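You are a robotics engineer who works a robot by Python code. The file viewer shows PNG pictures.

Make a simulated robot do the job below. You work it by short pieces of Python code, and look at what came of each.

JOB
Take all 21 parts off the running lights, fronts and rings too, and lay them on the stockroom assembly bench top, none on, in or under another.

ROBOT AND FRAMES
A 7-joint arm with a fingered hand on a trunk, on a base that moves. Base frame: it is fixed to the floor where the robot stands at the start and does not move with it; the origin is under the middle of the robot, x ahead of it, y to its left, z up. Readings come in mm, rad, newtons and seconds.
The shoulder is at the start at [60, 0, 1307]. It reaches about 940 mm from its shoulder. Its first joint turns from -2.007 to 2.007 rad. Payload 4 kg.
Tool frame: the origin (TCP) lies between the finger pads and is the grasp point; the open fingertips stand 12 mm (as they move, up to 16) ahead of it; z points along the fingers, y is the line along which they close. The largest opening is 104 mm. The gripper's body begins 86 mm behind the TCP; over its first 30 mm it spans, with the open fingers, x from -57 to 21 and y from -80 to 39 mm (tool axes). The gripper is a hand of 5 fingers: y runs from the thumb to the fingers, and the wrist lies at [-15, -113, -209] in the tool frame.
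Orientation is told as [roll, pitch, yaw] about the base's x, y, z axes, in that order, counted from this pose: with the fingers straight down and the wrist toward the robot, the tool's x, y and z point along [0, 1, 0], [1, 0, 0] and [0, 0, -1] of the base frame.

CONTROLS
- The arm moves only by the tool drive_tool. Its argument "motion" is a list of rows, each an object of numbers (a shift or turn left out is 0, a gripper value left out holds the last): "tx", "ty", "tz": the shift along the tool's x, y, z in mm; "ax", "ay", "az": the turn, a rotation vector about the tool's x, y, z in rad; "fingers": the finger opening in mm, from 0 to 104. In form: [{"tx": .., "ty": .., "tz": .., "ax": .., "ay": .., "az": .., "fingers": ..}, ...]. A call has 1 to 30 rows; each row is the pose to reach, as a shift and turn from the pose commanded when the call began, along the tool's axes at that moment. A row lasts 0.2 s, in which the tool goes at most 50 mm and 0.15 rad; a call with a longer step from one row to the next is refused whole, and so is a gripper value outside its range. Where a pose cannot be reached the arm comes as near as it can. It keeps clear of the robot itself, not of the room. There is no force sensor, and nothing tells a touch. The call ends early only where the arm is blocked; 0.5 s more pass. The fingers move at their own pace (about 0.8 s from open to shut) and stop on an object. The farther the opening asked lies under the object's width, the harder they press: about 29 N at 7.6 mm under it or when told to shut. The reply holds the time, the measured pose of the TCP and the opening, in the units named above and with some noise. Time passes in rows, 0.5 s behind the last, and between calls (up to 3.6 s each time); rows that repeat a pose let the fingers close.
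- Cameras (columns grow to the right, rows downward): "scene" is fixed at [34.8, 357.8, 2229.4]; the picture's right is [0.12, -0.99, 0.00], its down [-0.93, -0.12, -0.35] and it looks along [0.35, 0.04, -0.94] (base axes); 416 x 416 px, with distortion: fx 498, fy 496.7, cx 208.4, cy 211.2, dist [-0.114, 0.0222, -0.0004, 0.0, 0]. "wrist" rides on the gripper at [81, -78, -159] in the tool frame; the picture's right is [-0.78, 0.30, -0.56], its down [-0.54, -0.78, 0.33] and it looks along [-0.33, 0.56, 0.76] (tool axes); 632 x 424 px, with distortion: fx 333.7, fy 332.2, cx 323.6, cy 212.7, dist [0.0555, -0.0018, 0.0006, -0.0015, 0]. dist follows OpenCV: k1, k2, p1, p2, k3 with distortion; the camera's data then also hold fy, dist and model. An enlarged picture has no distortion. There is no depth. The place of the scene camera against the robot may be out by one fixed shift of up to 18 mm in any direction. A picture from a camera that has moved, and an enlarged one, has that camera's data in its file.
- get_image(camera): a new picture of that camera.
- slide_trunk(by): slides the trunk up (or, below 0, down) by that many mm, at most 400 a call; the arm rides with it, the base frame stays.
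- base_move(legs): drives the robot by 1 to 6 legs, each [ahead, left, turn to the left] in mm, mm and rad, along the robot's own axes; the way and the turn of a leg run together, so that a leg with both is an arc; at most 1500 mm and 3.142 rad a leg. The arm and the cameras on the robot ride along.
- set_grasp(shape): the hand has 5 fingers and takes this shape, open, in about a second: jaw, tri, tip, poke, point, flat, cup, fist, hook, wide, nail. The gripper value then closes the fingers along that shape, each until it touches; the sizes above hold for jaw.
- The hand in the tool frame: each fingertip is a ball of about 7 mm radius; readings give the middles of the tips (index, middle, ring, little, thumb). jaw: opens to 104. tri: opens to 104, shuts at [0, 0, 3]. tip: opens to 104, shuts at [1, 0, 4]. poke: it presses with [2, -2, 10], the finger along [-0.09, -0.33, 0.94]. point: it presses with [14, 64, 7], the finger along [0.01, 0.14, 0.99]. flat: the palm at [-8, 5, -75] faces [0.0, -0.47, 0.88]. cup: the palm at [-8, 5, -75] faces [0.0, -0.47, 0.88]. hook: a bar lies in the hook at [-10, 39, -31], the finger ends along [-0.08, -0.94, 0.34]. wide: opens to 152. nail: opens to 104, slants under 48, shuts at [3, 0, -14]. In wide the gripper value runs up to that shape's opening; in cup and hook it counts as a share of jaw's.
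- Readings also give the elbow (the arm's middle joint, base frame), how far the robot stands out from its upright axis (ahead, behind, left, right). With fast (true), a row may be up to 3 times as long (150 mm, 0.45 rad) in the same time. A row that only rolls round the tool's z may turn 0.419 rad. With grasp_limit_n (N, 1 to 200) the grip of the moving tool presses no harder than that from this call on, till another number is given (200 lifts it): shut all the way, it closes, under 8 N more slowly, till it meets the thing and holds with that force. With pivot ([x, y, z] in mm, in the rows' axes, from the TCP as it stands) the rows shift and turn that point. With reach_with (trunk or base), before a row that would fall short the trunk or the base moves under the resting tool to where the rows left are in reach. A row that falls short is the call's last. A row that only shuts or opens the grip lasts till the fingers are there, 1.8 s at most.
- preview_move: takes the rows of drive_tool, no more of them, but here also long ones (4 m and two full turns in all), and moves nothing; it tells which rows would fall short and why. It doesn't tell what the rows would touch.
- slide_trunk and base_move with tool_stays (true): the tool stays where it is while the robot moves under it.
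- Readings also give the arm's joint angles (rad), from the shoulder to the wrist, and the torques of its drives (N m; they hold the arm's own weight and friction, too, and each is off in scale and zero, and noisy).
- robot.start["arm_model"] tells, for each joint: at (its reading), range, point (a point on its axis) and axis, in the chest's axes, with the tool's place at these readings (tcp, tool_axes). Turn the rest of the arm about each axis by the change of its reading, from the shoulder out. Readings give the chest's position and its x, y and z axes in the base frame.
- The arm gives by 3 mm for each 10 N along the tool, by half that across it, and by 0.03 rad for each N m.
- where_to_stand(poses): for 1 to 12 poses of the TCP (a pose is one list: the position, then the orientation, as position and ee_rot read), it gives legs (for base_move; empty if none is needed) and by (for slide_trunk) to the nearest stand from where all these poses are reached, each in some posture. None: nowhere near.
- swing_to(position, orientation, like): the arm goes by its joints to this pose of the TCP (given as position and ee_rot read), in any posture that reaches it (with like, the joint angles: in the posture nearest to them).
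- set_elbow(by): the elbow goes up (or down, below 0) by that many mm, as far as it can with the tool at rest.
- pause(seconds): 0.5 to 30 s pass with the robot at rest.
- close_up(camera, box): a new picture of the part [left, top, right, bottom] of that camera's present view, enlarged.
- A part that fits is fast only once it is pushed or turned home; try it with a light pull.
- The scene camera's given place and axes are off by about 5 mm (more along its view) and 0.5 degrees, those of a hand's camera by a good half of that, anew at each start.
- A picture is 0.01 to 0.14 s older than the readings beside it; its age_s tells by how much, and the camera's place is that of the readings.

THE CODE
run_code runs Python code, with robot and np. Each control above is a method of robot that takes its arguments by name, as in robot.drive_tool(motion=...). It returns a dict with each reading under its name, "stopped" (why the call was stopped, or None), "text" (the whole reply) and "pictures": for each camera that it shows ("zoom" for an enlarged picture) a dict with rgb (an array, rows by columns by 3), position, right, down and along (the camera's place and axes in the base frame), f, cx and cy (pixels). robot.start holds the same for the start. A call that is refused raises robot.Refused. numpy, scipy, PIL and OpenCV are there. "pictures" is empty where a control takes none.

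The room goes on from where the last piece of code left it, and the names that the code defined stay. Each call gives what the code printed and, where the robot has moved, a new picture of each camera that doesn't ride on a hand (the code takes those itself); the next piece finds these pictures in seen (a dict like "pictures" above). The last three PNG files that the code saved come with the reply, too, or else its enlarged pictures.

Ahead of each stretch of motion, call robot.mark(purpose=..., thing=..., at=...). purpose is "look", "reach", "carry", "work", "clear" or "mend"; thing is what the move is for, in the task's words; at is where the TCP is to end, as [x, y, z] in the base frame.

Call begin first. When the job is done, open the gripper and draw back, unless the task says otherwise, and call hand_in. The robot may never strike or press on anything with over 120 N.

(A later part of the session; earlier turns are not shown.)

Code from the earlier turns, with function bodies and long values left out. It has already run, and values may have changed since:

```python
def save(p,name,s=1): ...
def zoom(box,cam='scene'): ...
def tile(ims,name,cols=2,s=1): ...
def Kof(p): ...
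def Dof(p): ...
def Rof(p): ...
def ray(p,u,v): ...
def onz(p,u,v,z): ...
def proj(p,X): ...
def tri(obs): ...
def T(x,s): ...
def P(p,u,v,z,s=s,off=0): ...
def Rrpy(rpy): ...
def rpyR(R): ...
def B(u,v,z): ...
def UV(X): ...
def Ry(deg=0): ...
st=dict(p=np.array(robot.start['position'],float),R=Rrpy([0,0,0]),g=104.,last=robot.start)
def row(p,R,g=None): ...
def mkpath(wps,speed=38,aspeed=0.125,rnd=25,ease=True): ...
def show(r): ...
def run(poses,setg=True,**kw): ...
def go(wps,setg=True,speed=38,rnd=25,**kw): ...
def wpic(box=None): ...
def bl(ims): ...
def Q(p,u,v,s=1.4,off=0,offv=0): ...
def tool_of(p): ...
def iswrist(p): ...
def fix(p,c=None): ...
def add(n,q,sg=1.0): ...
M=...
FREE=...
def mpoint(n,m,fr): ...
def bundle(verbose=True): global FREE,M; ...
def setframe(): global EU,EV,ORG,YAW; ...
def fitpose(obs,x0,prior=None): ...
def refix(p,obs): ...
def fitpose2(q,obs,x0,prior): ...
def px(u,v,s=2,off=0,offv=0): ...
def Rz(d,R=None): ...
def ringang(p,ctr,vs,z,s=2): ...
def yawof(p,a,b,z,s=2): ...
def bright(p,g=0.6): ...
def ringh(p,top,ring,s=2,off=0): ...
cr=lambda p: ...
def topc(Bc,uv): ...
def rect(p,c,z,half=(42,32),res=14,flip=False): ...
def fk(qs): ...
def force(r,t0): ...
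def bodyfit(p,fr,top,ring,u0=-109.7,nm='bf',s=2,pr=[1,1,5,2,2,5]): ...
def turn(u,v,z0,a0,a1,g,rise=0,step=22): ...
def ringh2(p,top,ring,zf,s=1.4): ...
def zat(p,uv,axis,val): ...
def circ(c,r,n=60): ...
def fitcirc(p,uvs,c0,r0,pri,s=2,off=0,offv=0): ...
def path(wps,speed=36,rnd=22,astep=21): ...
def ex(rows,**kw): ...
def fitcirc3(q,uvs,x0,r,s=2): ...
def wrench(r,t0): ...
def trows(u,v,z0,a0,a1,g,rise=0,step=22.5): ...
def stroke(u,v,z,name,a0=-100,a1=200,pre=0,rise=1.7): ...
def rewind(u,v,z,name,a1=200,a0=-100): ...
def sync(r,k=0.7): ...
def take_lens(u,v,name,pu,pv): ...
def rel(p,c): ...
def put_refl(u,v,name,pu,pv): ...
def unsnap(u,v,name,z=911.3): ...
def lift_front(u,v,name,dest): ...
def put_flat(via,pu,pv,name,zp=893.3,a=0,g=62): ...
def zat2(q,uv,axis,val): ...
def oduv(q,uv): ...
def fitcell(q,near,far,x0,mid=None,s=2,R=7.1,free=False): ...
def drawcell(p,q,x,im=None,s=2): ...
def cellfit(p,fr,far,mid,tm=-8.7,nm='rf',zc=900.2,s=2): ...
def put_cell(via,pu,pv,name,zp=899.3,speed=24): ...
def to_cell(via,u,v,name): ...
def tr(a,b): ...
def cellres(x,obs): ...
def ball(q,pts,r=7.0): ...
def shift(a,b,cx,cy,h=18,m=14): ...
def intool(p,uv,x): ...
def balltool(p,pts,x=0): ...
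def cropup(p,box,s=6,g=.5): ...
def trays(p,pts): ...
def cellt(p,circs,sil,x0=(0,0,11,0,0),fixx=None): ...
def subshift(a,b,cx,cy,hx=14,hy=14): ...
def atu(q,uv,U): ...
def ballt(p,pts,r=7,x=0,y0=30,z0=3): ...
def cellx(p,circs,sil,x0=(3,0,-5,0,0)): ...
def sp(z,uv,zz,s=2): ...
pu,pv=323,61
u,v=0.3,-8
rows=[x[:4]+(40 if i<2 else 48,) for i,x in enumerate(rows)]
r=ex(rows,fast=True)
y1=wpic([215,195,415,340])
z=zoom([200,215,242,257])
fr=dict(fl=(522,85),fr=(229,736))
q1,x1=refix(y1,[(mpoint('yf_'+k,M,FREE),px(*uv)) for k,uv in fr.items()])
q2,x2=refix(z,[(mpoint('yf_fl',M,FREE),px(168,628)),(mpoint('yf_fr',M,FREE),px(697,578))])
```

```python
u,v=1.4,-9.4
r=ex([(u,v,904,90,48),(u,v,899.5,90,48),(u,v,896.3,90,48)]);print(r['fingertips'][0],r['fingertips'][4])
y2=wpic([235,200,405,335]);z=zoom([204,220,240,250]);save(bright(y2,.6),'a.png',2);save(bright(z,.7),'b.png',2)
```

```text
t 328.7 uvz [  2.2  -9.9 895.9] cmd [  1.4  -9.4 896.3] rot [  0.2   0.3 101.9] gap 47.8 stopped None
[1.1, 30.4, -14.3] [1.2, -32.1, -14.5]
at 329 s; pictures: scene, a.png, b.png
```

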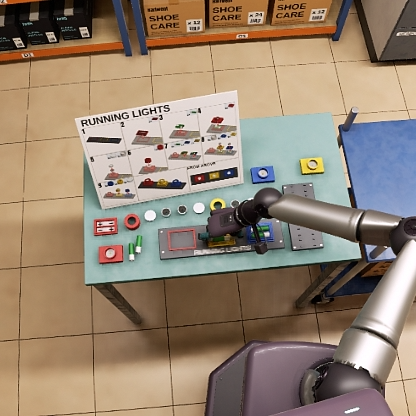

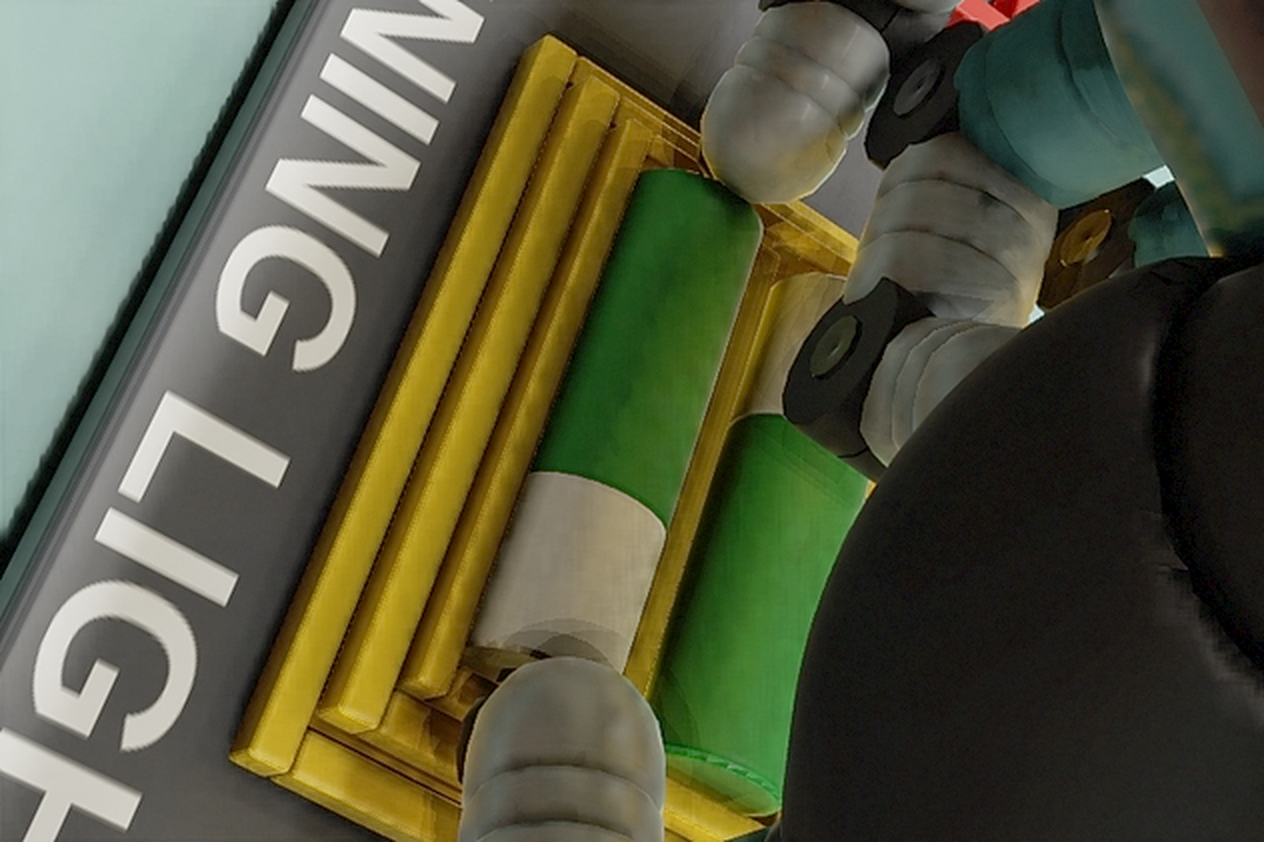

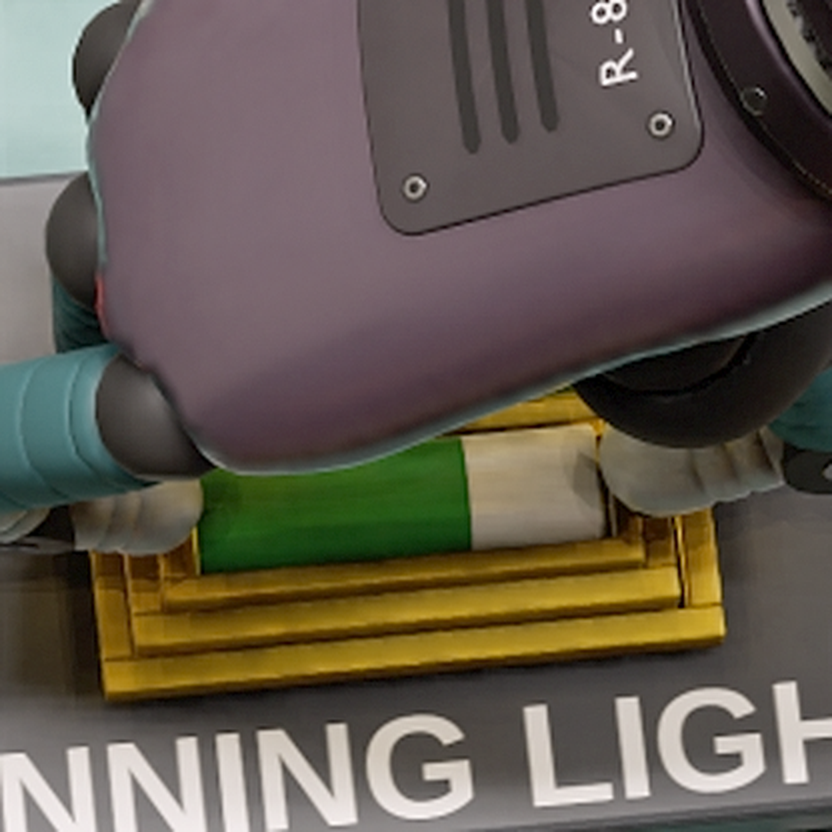

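```python
r=ex([(u,v,896.2,90,0),(u,v,896.2,90,0)],grasp_limit_n=7);print(r['fingertips'][0],r['fingertips'][4])
y3=wpic([235,200,405,335])
robot.mark(purpose='carry',thing='yellow light near cell',at=list(B(-194,195,884)))
r=ex([(u,v,z_,90,0) for z_ in (898.3,902,907,913,918)]);print(r['fingertips'][0],r['fingertips'][4])
y4=wpic([235,200,405,335]);tile([bright(y3,.7),bright(y4,.7)],'a.png')
for n,c in dict(b1=(275,238),b2=(325,258),far=(332,88),finger=(400,45),thumb=(250,345)).items(): print(n,subshift(y3,y4,*c,9,9))
```

```text
t 329.7 uvz [  2.1  -9.8 896. ] cmd [  1.4  -9.4 896.2] rot [  0.2   0.3 101.9] gap 43.9 stopped None
[0.7, 29.9, -14.1] [1.4, -30.2, -15.2]
t 331.2 uvz [  0.4  -8.  917.8] cmd [  1.4  -9.4 918. ] rot [  0.2   0.3 101.9] gap 43.9 stopped None
[0.7, 29.9, -14.1] [0.7, -29.1, -14.2]
b1 (np.float64(8.5), np.float64(-3.0))
b2 (np.float64(-3.1), np.float64(-5.1))
far (np.float64(7.7), np.float64(3.4))
finger (np.float64(-1.1), np.float64(-2.6))
thumb (np.float64(-5.0), np.float64(6.1))
at 331 s; pictures: scene, a.png
```

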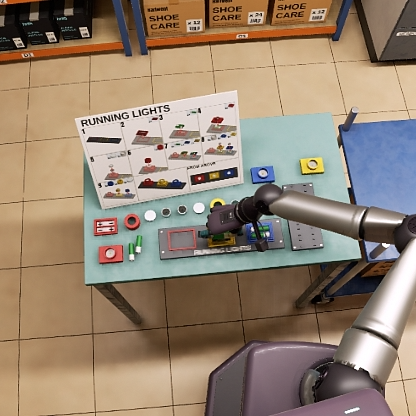

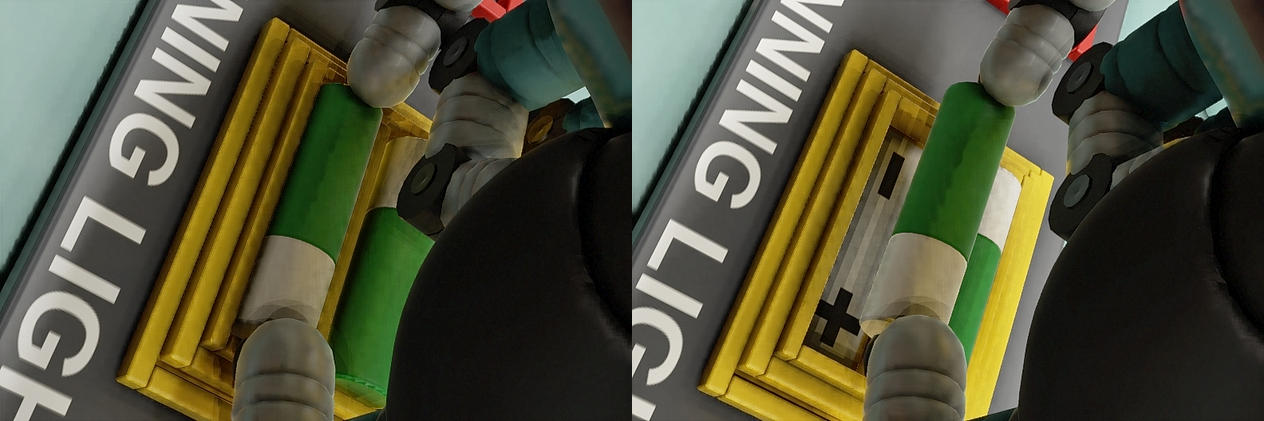

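```python
for x in (-2,-1,0): print(x,'mid DIP',intool(y2,px(835,345),x).round(1),'rim',intool(y2,px(784,400),x).round(1),intool(y2,px(800,340),x).round(1),'mid PIP',intool(y2,px(915,88),x).round(1),intool(y2,px(866,140),x).round(1),intool(y2,px(890,75),x).round(1))
z=zoom([150,185,290,245]);save(z,'a.png',3);print(z['rgb'].shape)
```

```text
-2 mid DIP [ -2.    3.8 -31.4] rim [ -2.   -0.1 -26.1] [ -2.    5.8 -25.8] mid PIP [ -2.   30.3 -32.3] [ -2.   26.7 -26.8] [ -2.   33.8 -27.5]
-1 mid DIP [ -1.    2.7 -33.1] rim [ -1.   -1.1 -27.8] [ -1.    4.8 -27.5] mid PIP [ -1.   29.  -33.9] [ -1.   25.4 -28.5] [ -1.   32.4 -29.2]
0 mid DIP [  0.    1.7 -34.7] rim [  0.   -2.1 -29.5] [  0.    3.7 -29.2] mid PIP [  0.   27.6 -35.5] [ -0.   24.1 -30.1] [  0.   31.  -30.9]
(416, 416, 3)
at 331 s; pictures: a.png
```

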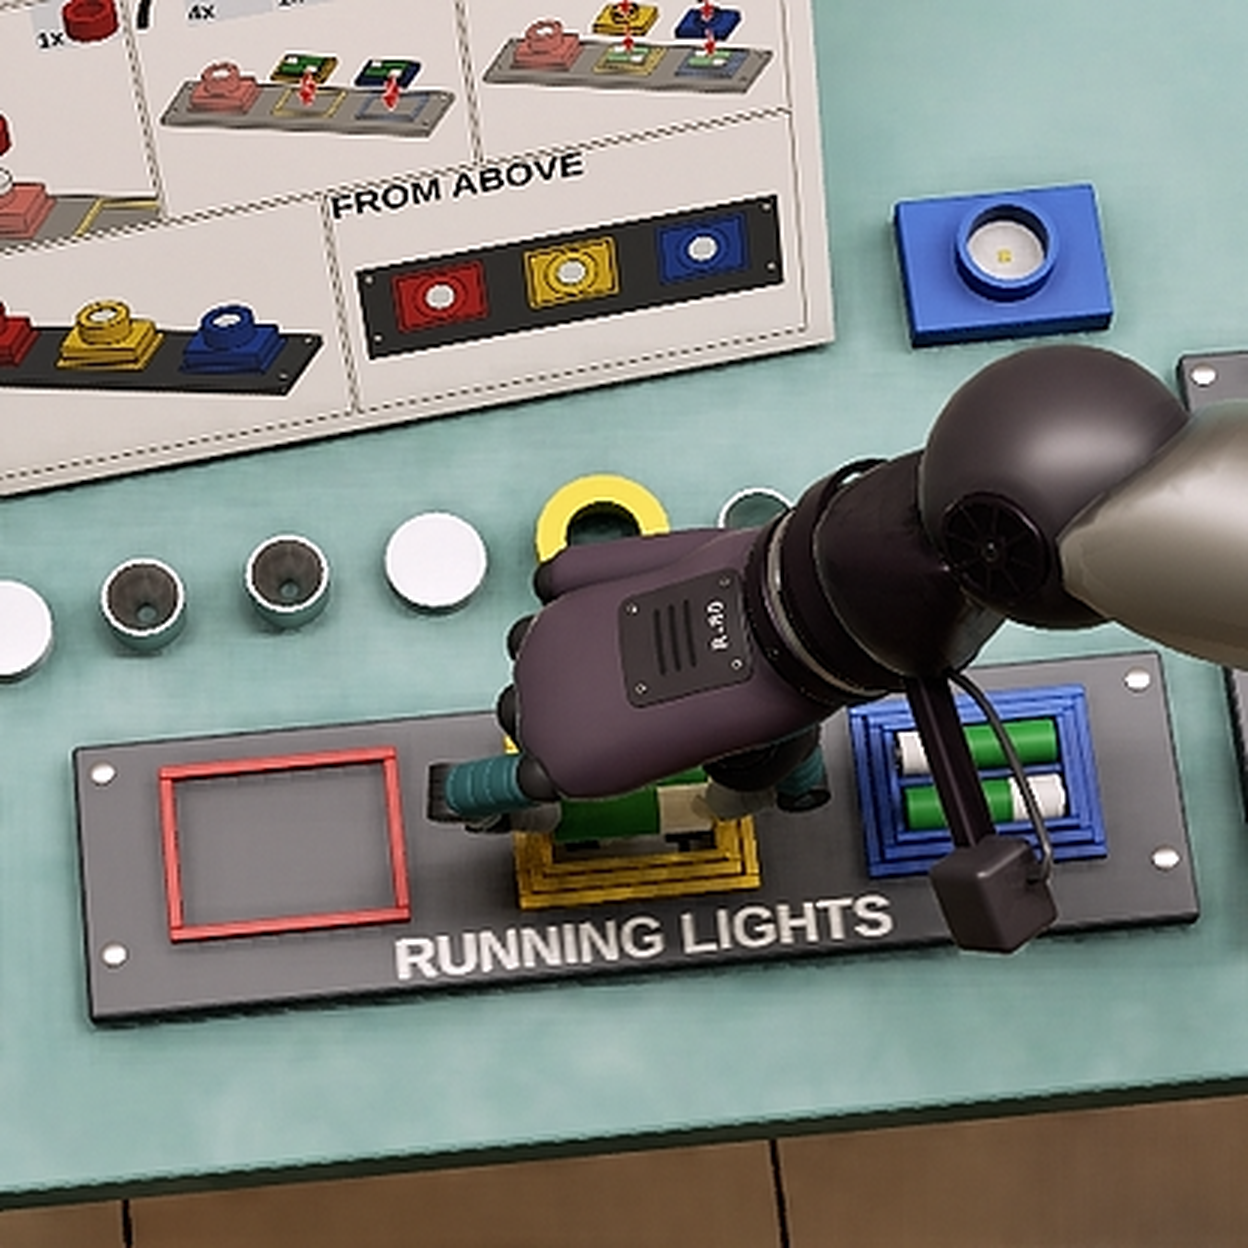

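```python
def lay_cell(via,pu,pv,name,zp=883.9,speed=30):
    robot.mark(purpose='carry',thing=name,at=list(B(pu,pv,zp)))
    r=ex(path(via+[(pu,pv,903),(pu,pv,888.5)],speed=speed)+[(pu,pv,885.6,90,0),(pu,pv,zp,90,0)]);a=wpic([235,200,405,335])
    assert 40<r['finger_gap']<47,r['finger_gap']
    robot.mark(purpose='clear',thing=name,at=list(B(pu,pv,912)))
    r=ex([(pu,pv,zp,90,48)]);return a,wpic([235,200,405,335])
y5,y6=lay_cell([(112,52,917)],125,58,'yellow light near cell')
tile([bright(y5,.7),bright(y6,.7)],'a.png')
```

```text
t 333.4 uvz [126.3  57.3 884.3] cmd [125.   58.  883.9] rot [  0.2   0.3 101.9] gap 43.9 stopped None
t 334.7 uvz [126.1  57.5 884.3] cmd [125.   58.  883.9] rot [  0.2   0.3 101.9] gap 48.1 stopped None
at 335 s; pictures: scene, a.png
```

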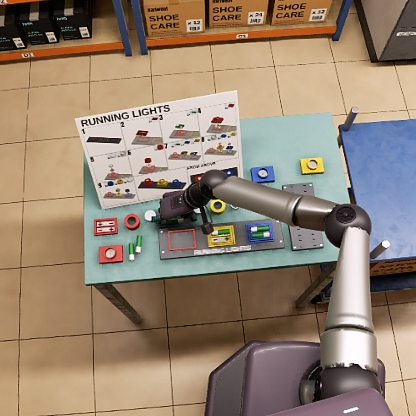

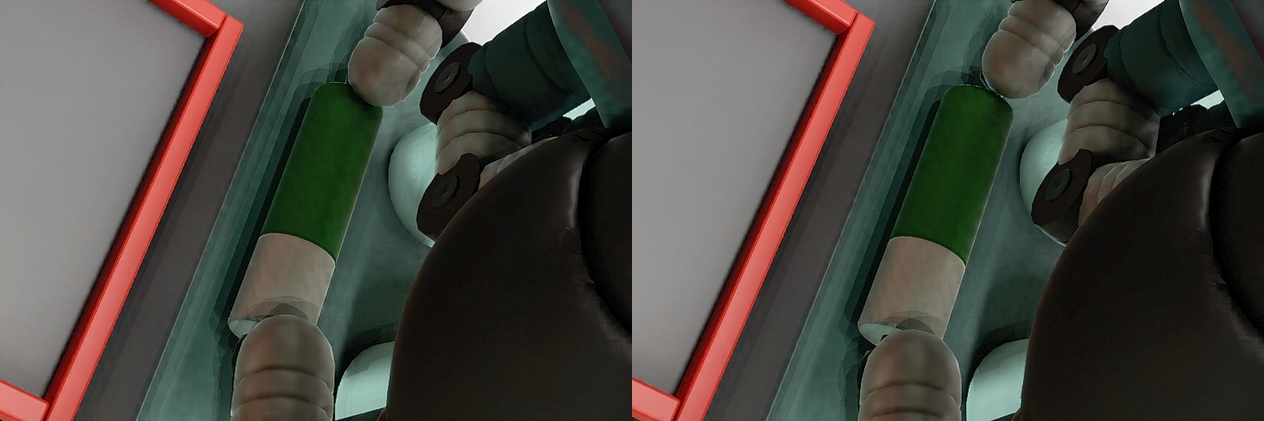

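```python
def hover_cell(via,u,v,name,box):
    p=UV(st['p'])
    rows=[(p[0],p[1],p[2]+7,90,48)]+path([(p[0],p[1],912)]+via+[(u,v,916),(u,v,907)],speed=36)[1:]
    robot.mark(purpose='reach',thing=name,at=list(B(u,v,896.3)))
    r=ex(rows);print(r['fingertips'][0],r['fingertips'][4])
    a=wpic([215,195,415,340]);z=zoom(box);save(bright(a,.7),'a.png',2);save(bright(z,.7),'b.png',2);return a,z
print(np.round(path([(125,58,912),(20,14,918),(.6,8.6,916),(.6,8.6,907)],speed=36),1))
u,v=0.6,8.6
y7,z=hover_cell([(20,14,918)],u,v,'yellow light far cell',[200,212,242,254])
```

```text
[[124.9  58.  900.3  90.   48. ]
 [108.   50.9 913.   90.   48. ]
 [ 80.3  39.3 914.6  90.   48. ]
 [ 52.6  27.7 916.1  90.   48. ]
 [ 24.9  16.1 917.6  90.   48. ]
 [  2.5   9.1 915.7  90.   48. ]
 [  0.6   8.6 907.   90.   48. ]]
t 336.6 uvz [  1.4   9.6 908.6] cmd [  0.6   8.6 907. ] rot [  0.2   0.2 101.9] gap 48.1 stopped None
[1.3, 32.3, -13.8] [1.4, -32.1, -13.6]
at 337 s; pictures: scene, a.png, b.png
```

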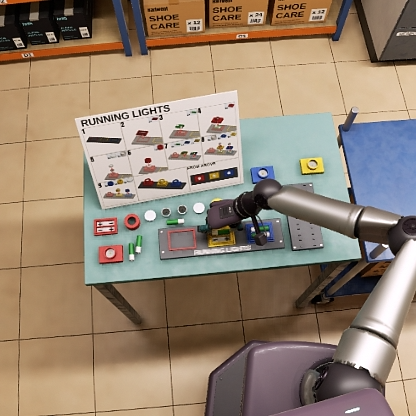

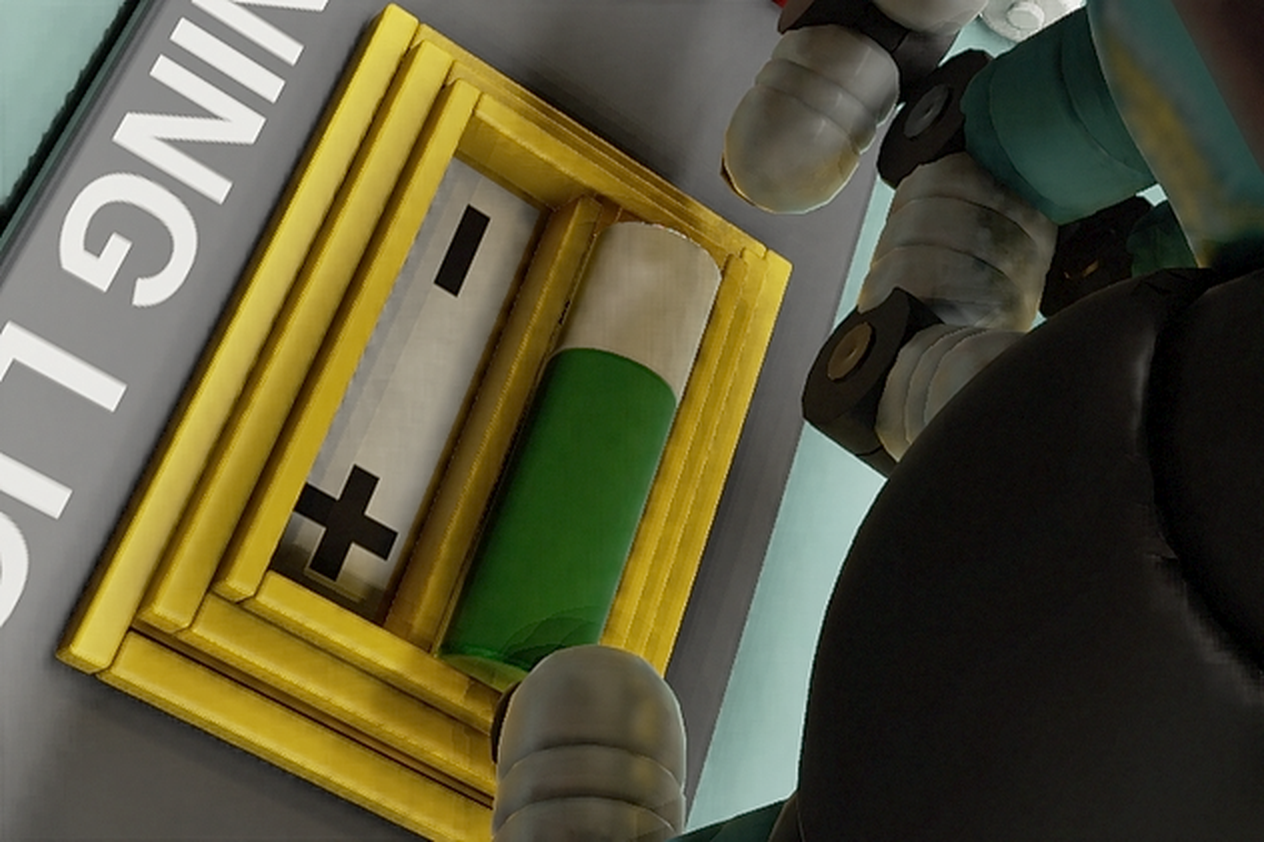

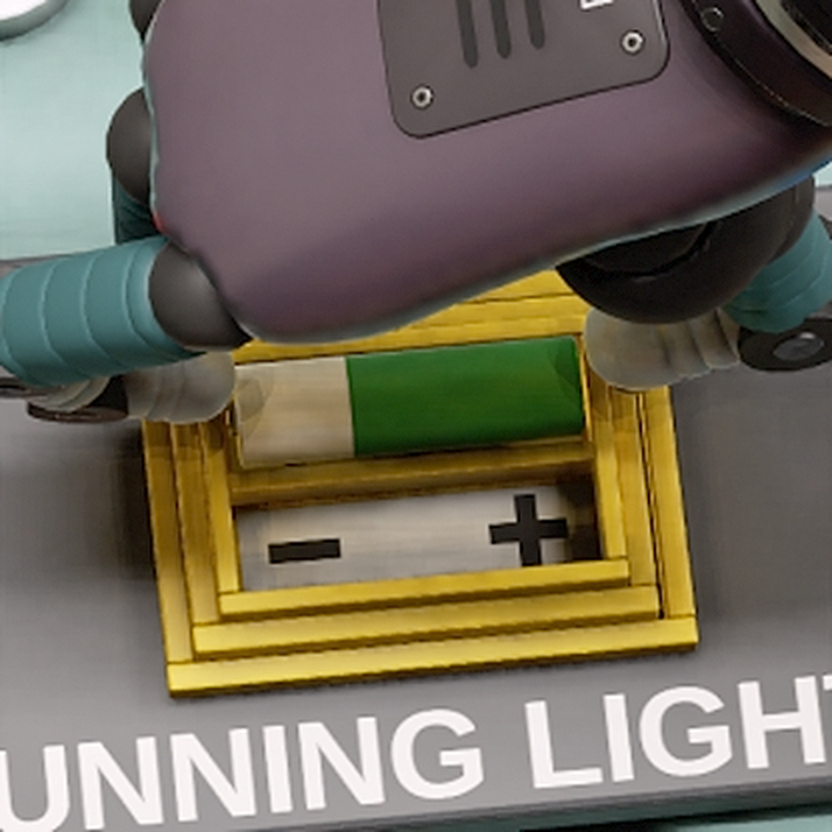

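```python
fr=dict(fl=(391,3),fr=(57,655),bl=(792,266))
q1,x1=refix(y7,[(mpoint('yf_'+k,M,FREE),px(*uv)) for k,uv in fr.items()]);tt=UV(tool_of(y7)[0]+x1[:3]);print(tt)
def take_cell(u,v,name,dest,zg=896.2):
    r=ex([(u,v,903,90,48),(u,v,899,90,48),(u,v,zg,90,48),(u,v,zg,90,48),(u,v,zg,90,0),(u,v,zg,90,0)],grasp_limit_n=7);print(r['fingertips'][0],r['fingertips'][4])
    a=wpic([235,200,405,335])
    if not 41.5<r['finger_gap']<46: save(a,'a.png',2);return False
    robot.mark(purpose='carry',thing=name,at=list(B(*dest,884)))
    r=ex([(u,v,z_,90,0) for z_ in (898.3,902,907,913)]);b=wpic([235,200,405,335]);tile([bright(a,.7),bright(b,.7)],'a.png')
    return 41.5<r['finger_gap']<46
u,v=0.6,8.7
if abs(tt[2]-907)<1.5: print(take_cell(u,v,'yellow light far cell',(40,56)))
```

```text
[  0.8  10.6 906.3]
t 338.5 uvz [ -0.5  10.4 896.4] cmd [  0.6   8.7 896.2] rot [  0.2   0.3 101.9] gap 43.6 stopped None
[0.7, 29.0, -14.0] [0.8, -30.6, -15.1]
t 339.9 uvz [ -0.1   9.  912.9] cmd [  0.6   8.7 913. ] rot [  0.2   0.3 101.9] gap 43.4 stopped None
True
at 340 s; pictures: scene, a.png
```

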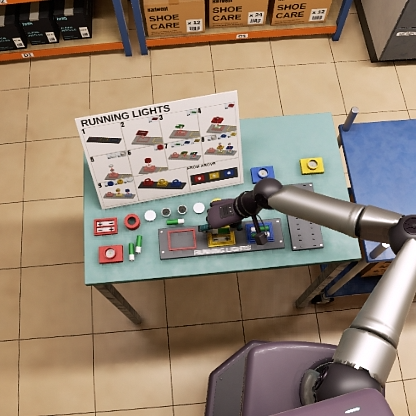

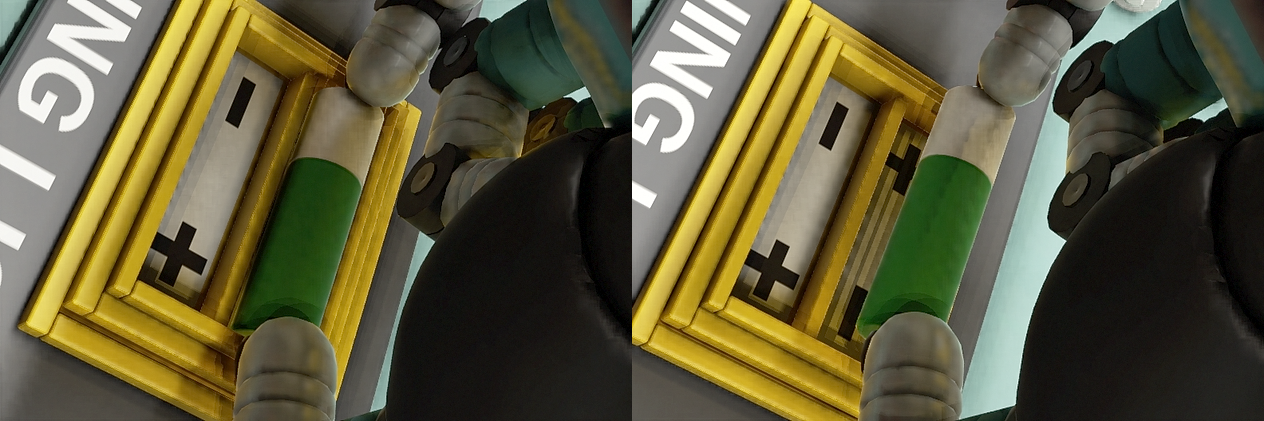

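```python
y8,y9=lay_cell([(33,50,912)],40,56,'yellow light far cell',speed=26)
tile([bright(y8,.7),bright(y9,.7)],'c.png')
def hover_cell(via,u,v,name,box):
    p=UV(st['p'])
    rows=[(p[0],p[1],p[2]+6,90,48)]+path([(p[0],p[1],914)]+via+[(u,v,916),(u,v,907)],speed=36)
    robot.mark(purpose='reach',thing=name,at=list(B(u,v,896.3)))
    r=ex(rows);print(r['fingertips'][0],r['fingertips'][4])
    a=wpic([215,195,415,340]);z=zoom(box);save(bright(a,.7),'a.png',2);save(bright(z,.7),'b.png',2);return a,z
u,v=-109.2,-9.2
b1,z=hover_cell([(-90,-3,919)],u,v,'blue light near cell',[240,212,282,254])
```

```text
t 341.7 uvz [ 39.6  56.6 883.7] cmd [ 40.   56.  883.9] rot [  0.2   0.3 101.9] gap 43.5 stopped None
t 342.9 uvz [ 39.5  56.7 883.8] cmd [ 40.   56.  883.9] rot [  0.2   0.3 101.9] gap 48.7 stopped None
t 345.6 uvz [-108.2  -10.4  908.8] cmd [-109.2   -9.2  907. ] rot [  0.2   0.3 101.9] gap 48.7 stopped None
[1.3, 30.5, -13.7] [0.9, -31.3, -14.2]
at 346 s; pictures: scene, c.png, a.png, b.png
```

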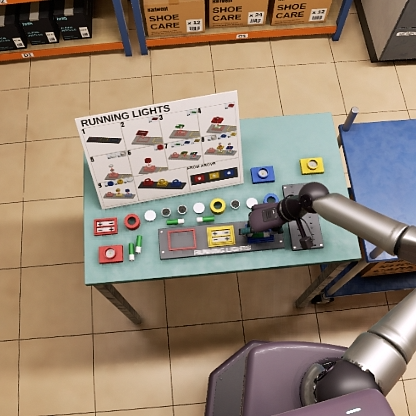

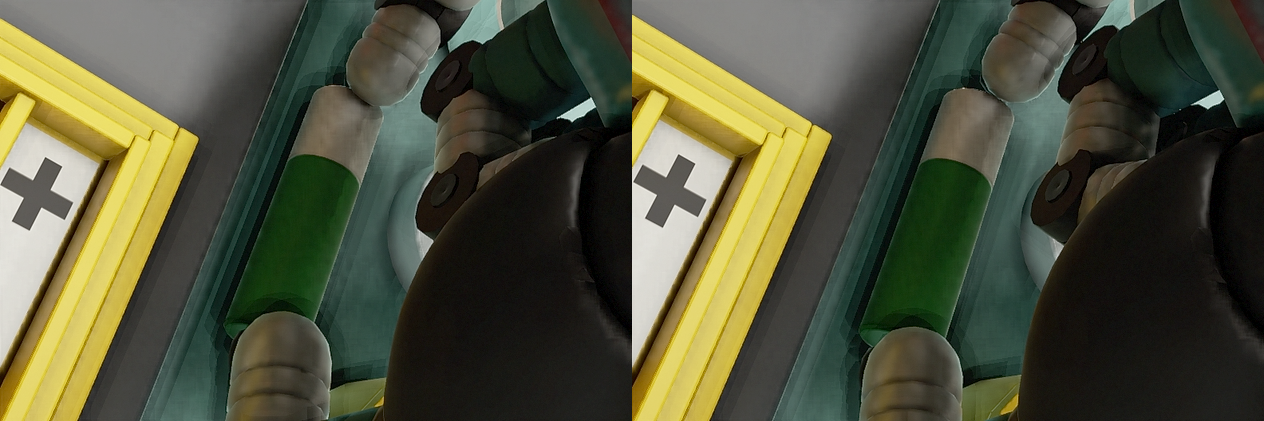

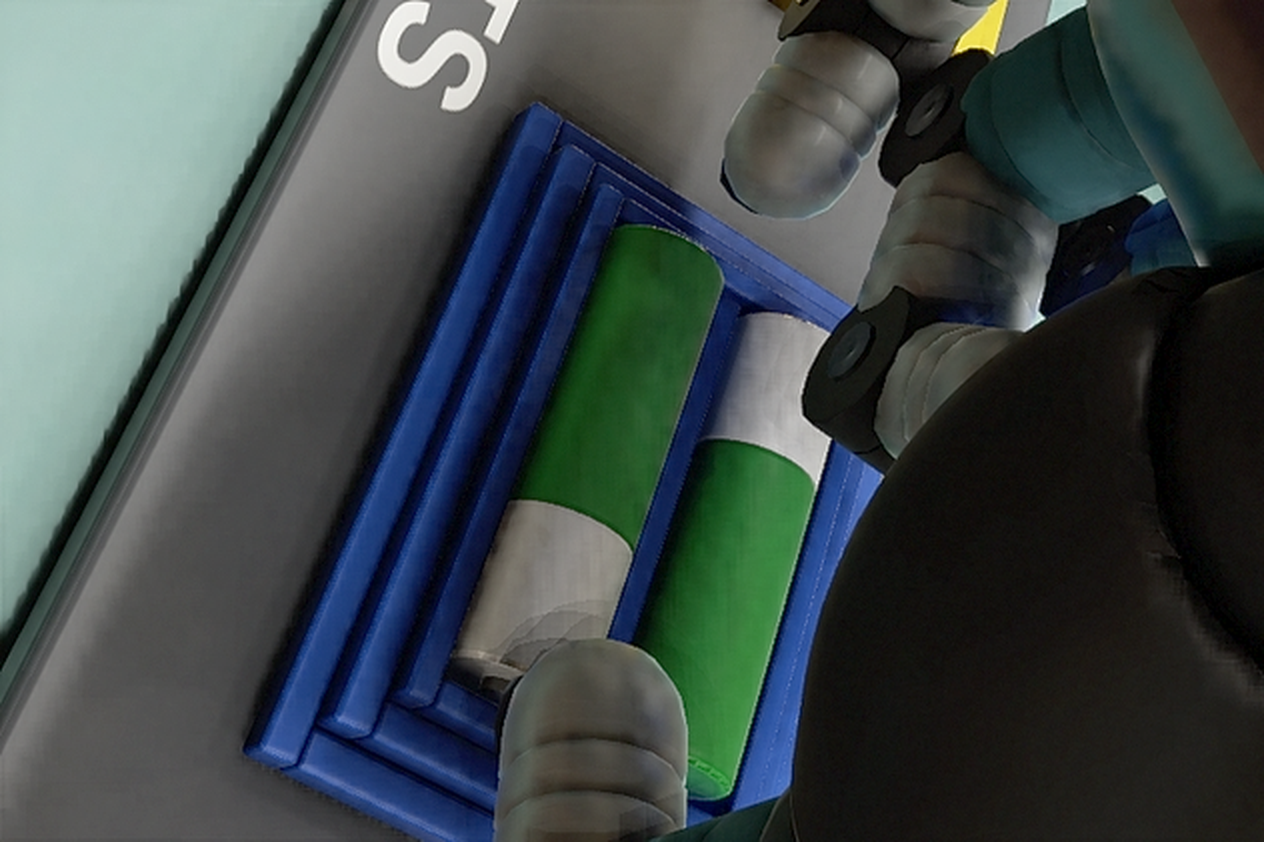

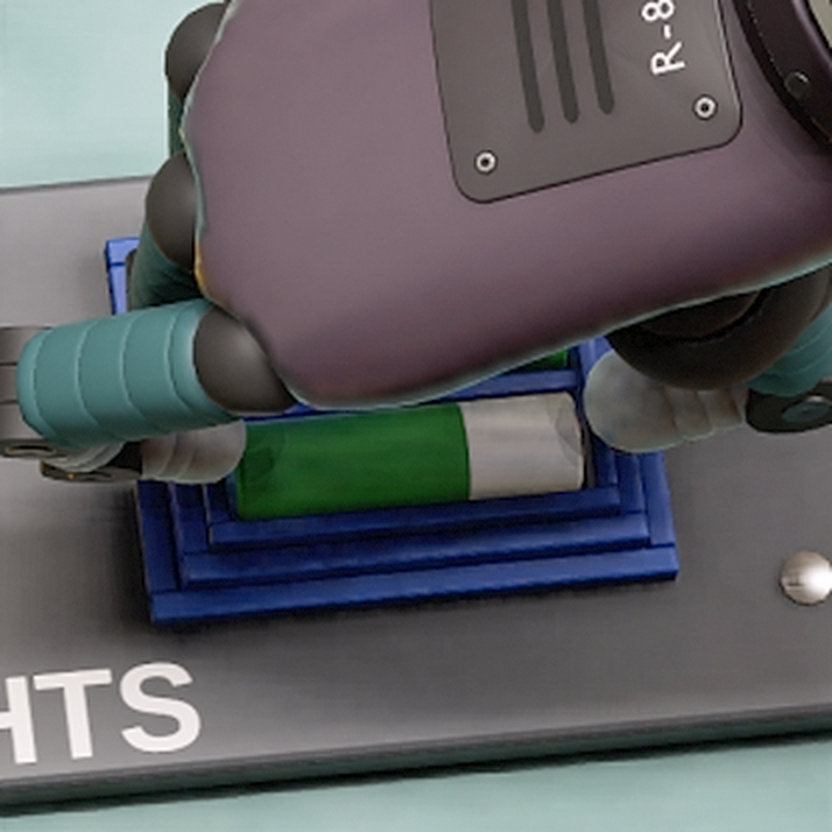

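```python
fr=dict(fl=(536,101),fr=(245,750))
t,c=cellfit(b1,fr,[(618,228),(640,224),(675,232),(708,253),(724,278)],[(512,500),(550,502),(600,521),(632,552)],tm=-8.7,nm='bf')
q1,x1=refix(b1,[(mpoint('bf_'+k,M,FREE),px(*uv)) for k,uv in fr.items()])
for n,uv,zz in [('lip fr out',(396,697),901.5),('lip fl out',(601,182),901.5)]:print(n,UV(onz(q1,*px(*uv),zz)).round(1))
q2,x2=refix(z,[(mpoint('bf_fl',M,FREE),px(152,617)),(mpoint('bf_fr',M,FREE),px(678,569)),(mpoint('bf_bl',M,FREE),px(107,241))]);print(x2)
for n,uv,zz in [('green end',(237,465),907),('white end',(582,435),907),('finger in',(246,443),921),('thumb in',(584,402),921),('lip fl',(210,538),901.5),('lip fr',(620,503),901.5),('finger near',(197,482),919),('thumb near',(640,452),919),('cell far sil',(462,402),902.4)]:
    print(n,UV(onz(q2,*px(*uv),zz)).round(1))
```

```text
tcp [-108.8   -9.1  907.6] cell [-108.4   -9. ] [-0.3 -0.2 -0.3 -0.6 -0.2  0.1  0.3  0.3  0.1]
lip fr out [-139.1  -19.8  901.5]
lip fl out [-80.8 -19.8 901.5]
[-0.  -0.   0.   0.1 -0.   0.2]
green end [-85.5 -10.8 907. ]
white end [-134.5  -11.1  907. ]
finger in [-85.5 -12.  921. ]
thumb in [-133.3  -10.6  921. ]
lip fl [-81.  -19.5 901.5]
lip fr [-139.4  -19.9  901.5]
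finger near [-78.2 -16.4 919. ]
thumb near [-140.4  -18.   919. ]
cell far sil [-119.    -3.2  902.4]
at 346 s; pictures: none, as the robot has not moved
```

```python
u,v=-109.9,-8.4
print(take_cell(u,v,'blue light near cell',(-45,56),zg=895.9))
```

```text
t 347.6 uvz [-109.6   -8.2  895.7] cmd [-109.9   -8.4  895.9] rot [  0.2   0.2 101.8] gap 43.8 stopped None
[0.3, 30.2, -14.4] [0.3, -29.4, -13.7]
t 348.8 uvz [-109.5   -8.9  912.8] cmd [-109.9   -8.4  913. ] rot [  0.2   0.3 101.9] gap 44.1 stopped None
True
at 349 s; pictures: scene, a.png
```

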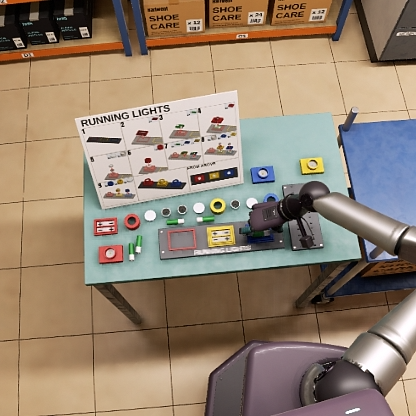

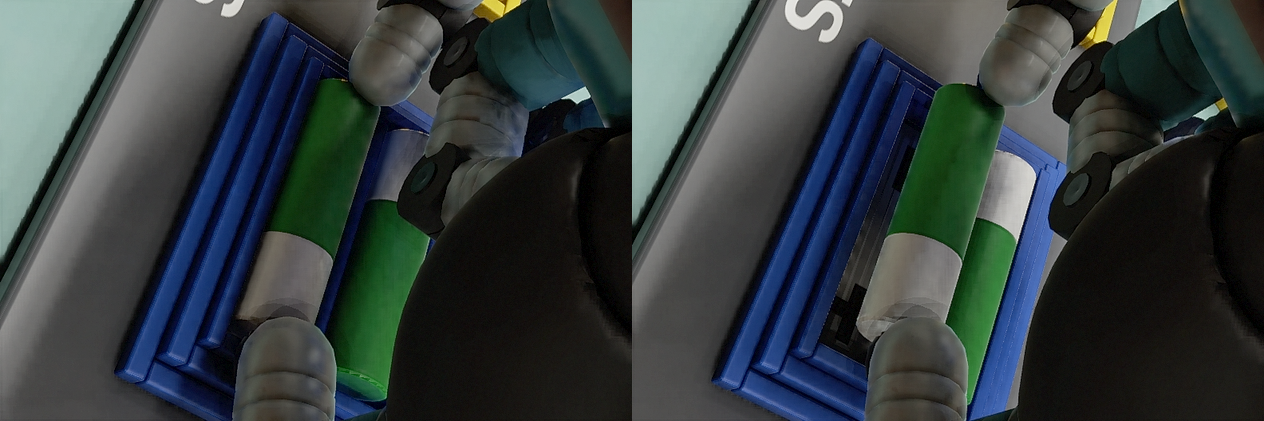

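```python
b2,b3=lay_cell([(-106,-4,918),(-53,50,916)],-47,56,'blue light near cell',speed=30)
tile([bright(b2,.7),bright(b3,.7)],'c.png')
u,v=-110.7,9.5
b4,z=hover_cell([(-100,16,918)],u,v,'blue light far cell',[240,208,282,250])
```

```text
t 350.7 uvz [-45.7  56.8 885.9] cmd [-47.   56.  883.9] rot [  0.2   0.2 101.9] gap 43.7 stopped None
t 351.5 uvz [-47.7  56.4 883.4] cmd [-47.   56.  883.9] rot [  0.2   0.3 101.9] gap 47.5 stopped None
t 353.2 uvz [-109.5    8.6  906.5] cmd [-110.7    9.5  907. ] rot [  0.2   0.2 101.9] gap 48.2 stopped None
[1.2, 31.4, -14.1] [0.8, -32.1, -15.1]
at 353 s; pictures: scene, c.png, a.png, b.png
```

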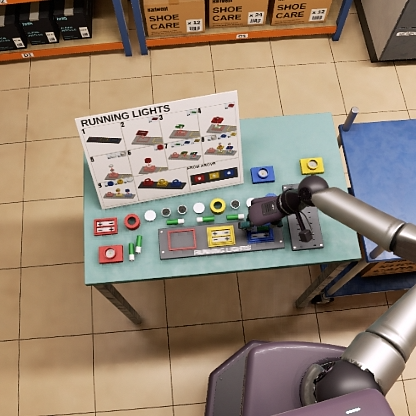

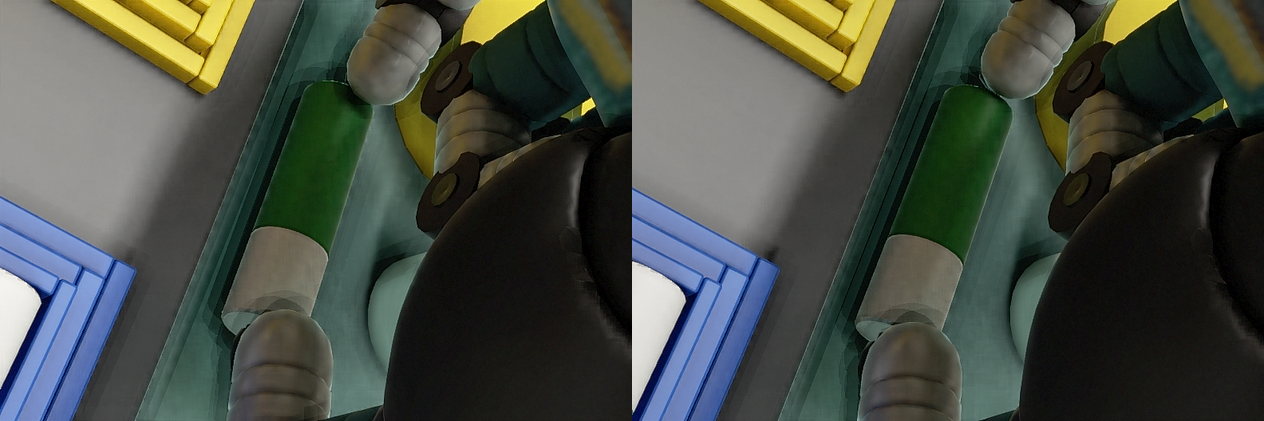

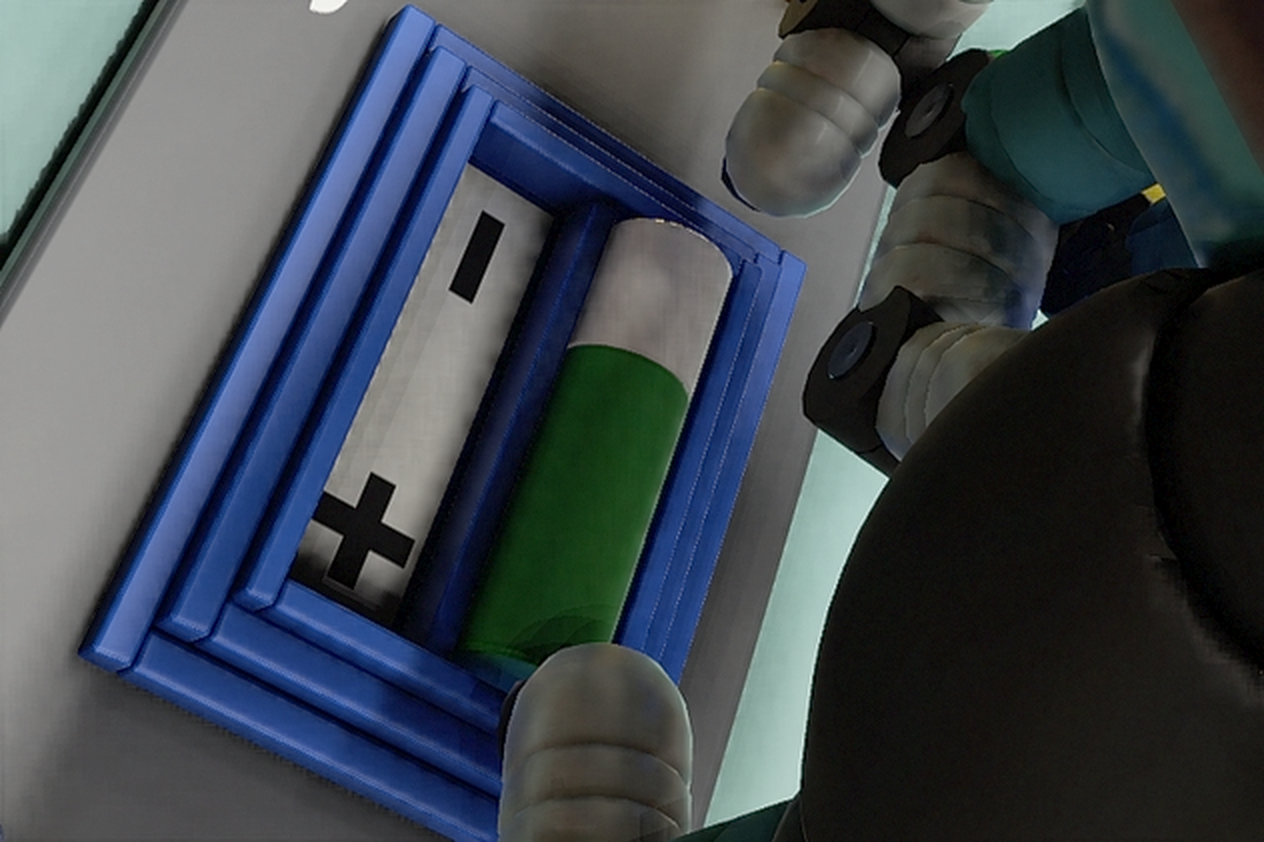

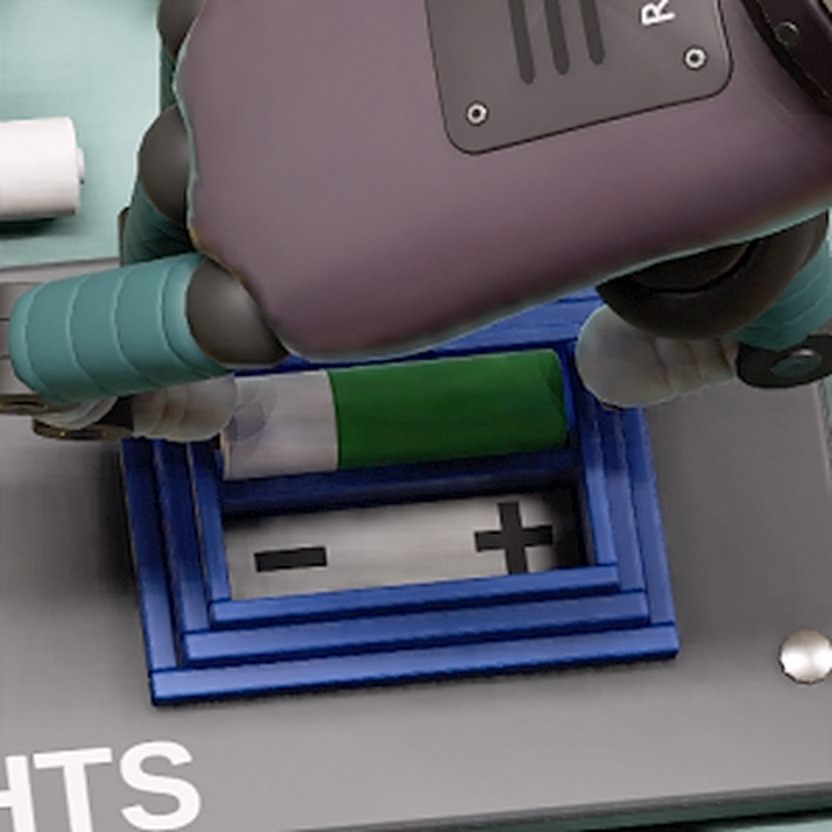

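```python
fr=dict(fl=(411,4),fr=(80,654),bl=(806,265))
t,c=cellfit(b4,fr,[(620,222),(650,218),(685,226),(718,247),(733,273)],[(570,347),(610,346),(655,363),(686,392)],tm=8.7,nm='bf')
q1,x1=refix(b4,[(mpoint('bf_'+k,M,FREE),px(*uv)) for k,uv in fr.items()])
for n,uv,zz in [('lip fr out',(235,597),901.5),('lip fl out',(470,85),901.5)]:print(n,UV(onz(q1,*px(*uv),zz)).round(1))
q2,x2=refix(z,[(mpoint('bf_fl',M,FREE),px(152,698)),(mpoint('bf_fr',M,FREE),px(679,649))]);print(x2)
for n,uv,zz in [('white end',(222,425),907),('green end',(565,395),907),('finger in',(236,400),921),('thumb in',(576,358),921),('lip fl',(211,618),901.5),('lip fr',(619,582),901.5),('finger near',(187,442),919),('thumb near',(632,408),919),('cell far sil',(331,371),902.4)]:
    print(n,UV(onz(q2,*px(*uv),zz)).round(1))
```

```text
tcp [-109.8    8.8  905.7] cell [-109.3    8.5] [-0.   0.1  0.3  0.1  0.2  0.  -0.1 -0.3 -0.2]
lip fr out [-139.   -20.2  901.5]
lip fl out [-81.3 -20.1 901.5]
[ 0.  -0.  -0.  -0.1 -0.1 -0.1]
white end [-85.7   7.  907. ]
green end [-134.6    6.8  907. ]
finger in [-86.4   6.  921. ]
thumb in [-134.7    7.7  921. ]
lip fl [-81.2 -19.5 901.5]
lip fr [-139.3  -19.7  901.5]
finger near [-79.    1.2 919. ]
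thumb near [-141.9    0.2  919. ]
cell far sil [-102.7   15.   902.4]
at 353 s; pictures: none, as the robot has not moved
```

```python
u,v=-110.6,10.0
ok=take_cell(u,v,'blue light far cell',(-132,56),zg=896.2);print(ok)
```

```text
t 355.6 uvz [-109.3    9.9  895.7] cmd [-110.6   10.   896.2] rot [  0.2   0.3 101.9] gap 43.6 stopped None
[0.5, 30.4, -13.6] [1.2, -30.0, -14.8]
t 357.0 uvz [-111.    11.2  914.5] cmd [-110.6   10.   913. ] rot [  0.2   0.3 101.9] gap 43.4 stopped None
True
at 357 s; pictures: scene, a.png
```

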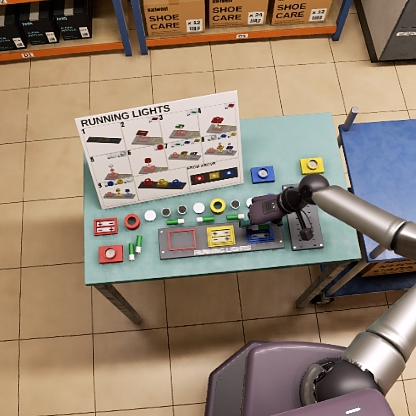

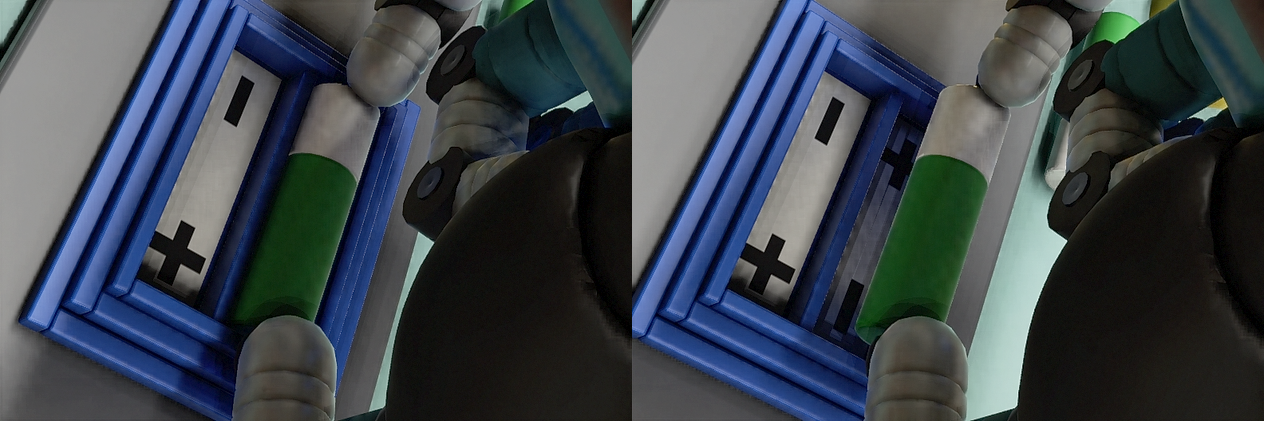

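```python
b5,b6=lay_cell([(-130,50,912)],-134,56,'blue light far cell',speed=26)
tile([bright(b5,.7),bright(b6,.7)],'c.png')
u,v=-111.0,-0.5
p=UV(st['p'])
rows=[(p[0],p[1],p[2]+6,90,48)]+path([(p[0],p[1],914,90,48),(-114,6,919,8,38),(u,v,910,0,38)],speed=30,astep=15)
rows=[x[:4]+(48 if i<3 else 38,) for i,x in enumerate(rows)]
robot.mark(purpose='reach',thing='blue light back',at=list(B(u,v,893.3)))
r=ex(rows,fast=True);print(r['fingertips'][0],r['fingertips'][4])
b7=wpic([220,200,400,335]);save(bright(b7,.7),'a.png',2)
```

```text
t 358.8 uvz [-133.3   56.5  883.7] cmd [-134.    56.   883.9] rot [  0.2   0.3 101.9] gap 43.4 stopped None
t 360.1 uvz [-133.4   56.4  883.7] cmd [-134.    56.   883.9] rot [  0.2   0.3 101.9] gap 48.1 stopped None
t 363.0 uvz [-110.1   -0.2  910.7] cmd [-111.    -0.5  910. ] rot [-0.2 -0.1 12.3] gap 37.3 stopped None
[2.4, 25.7, -13.8] [1.0, -26.8, -15.0]
at 363 s; pictures: scene, c.png, a.png
```

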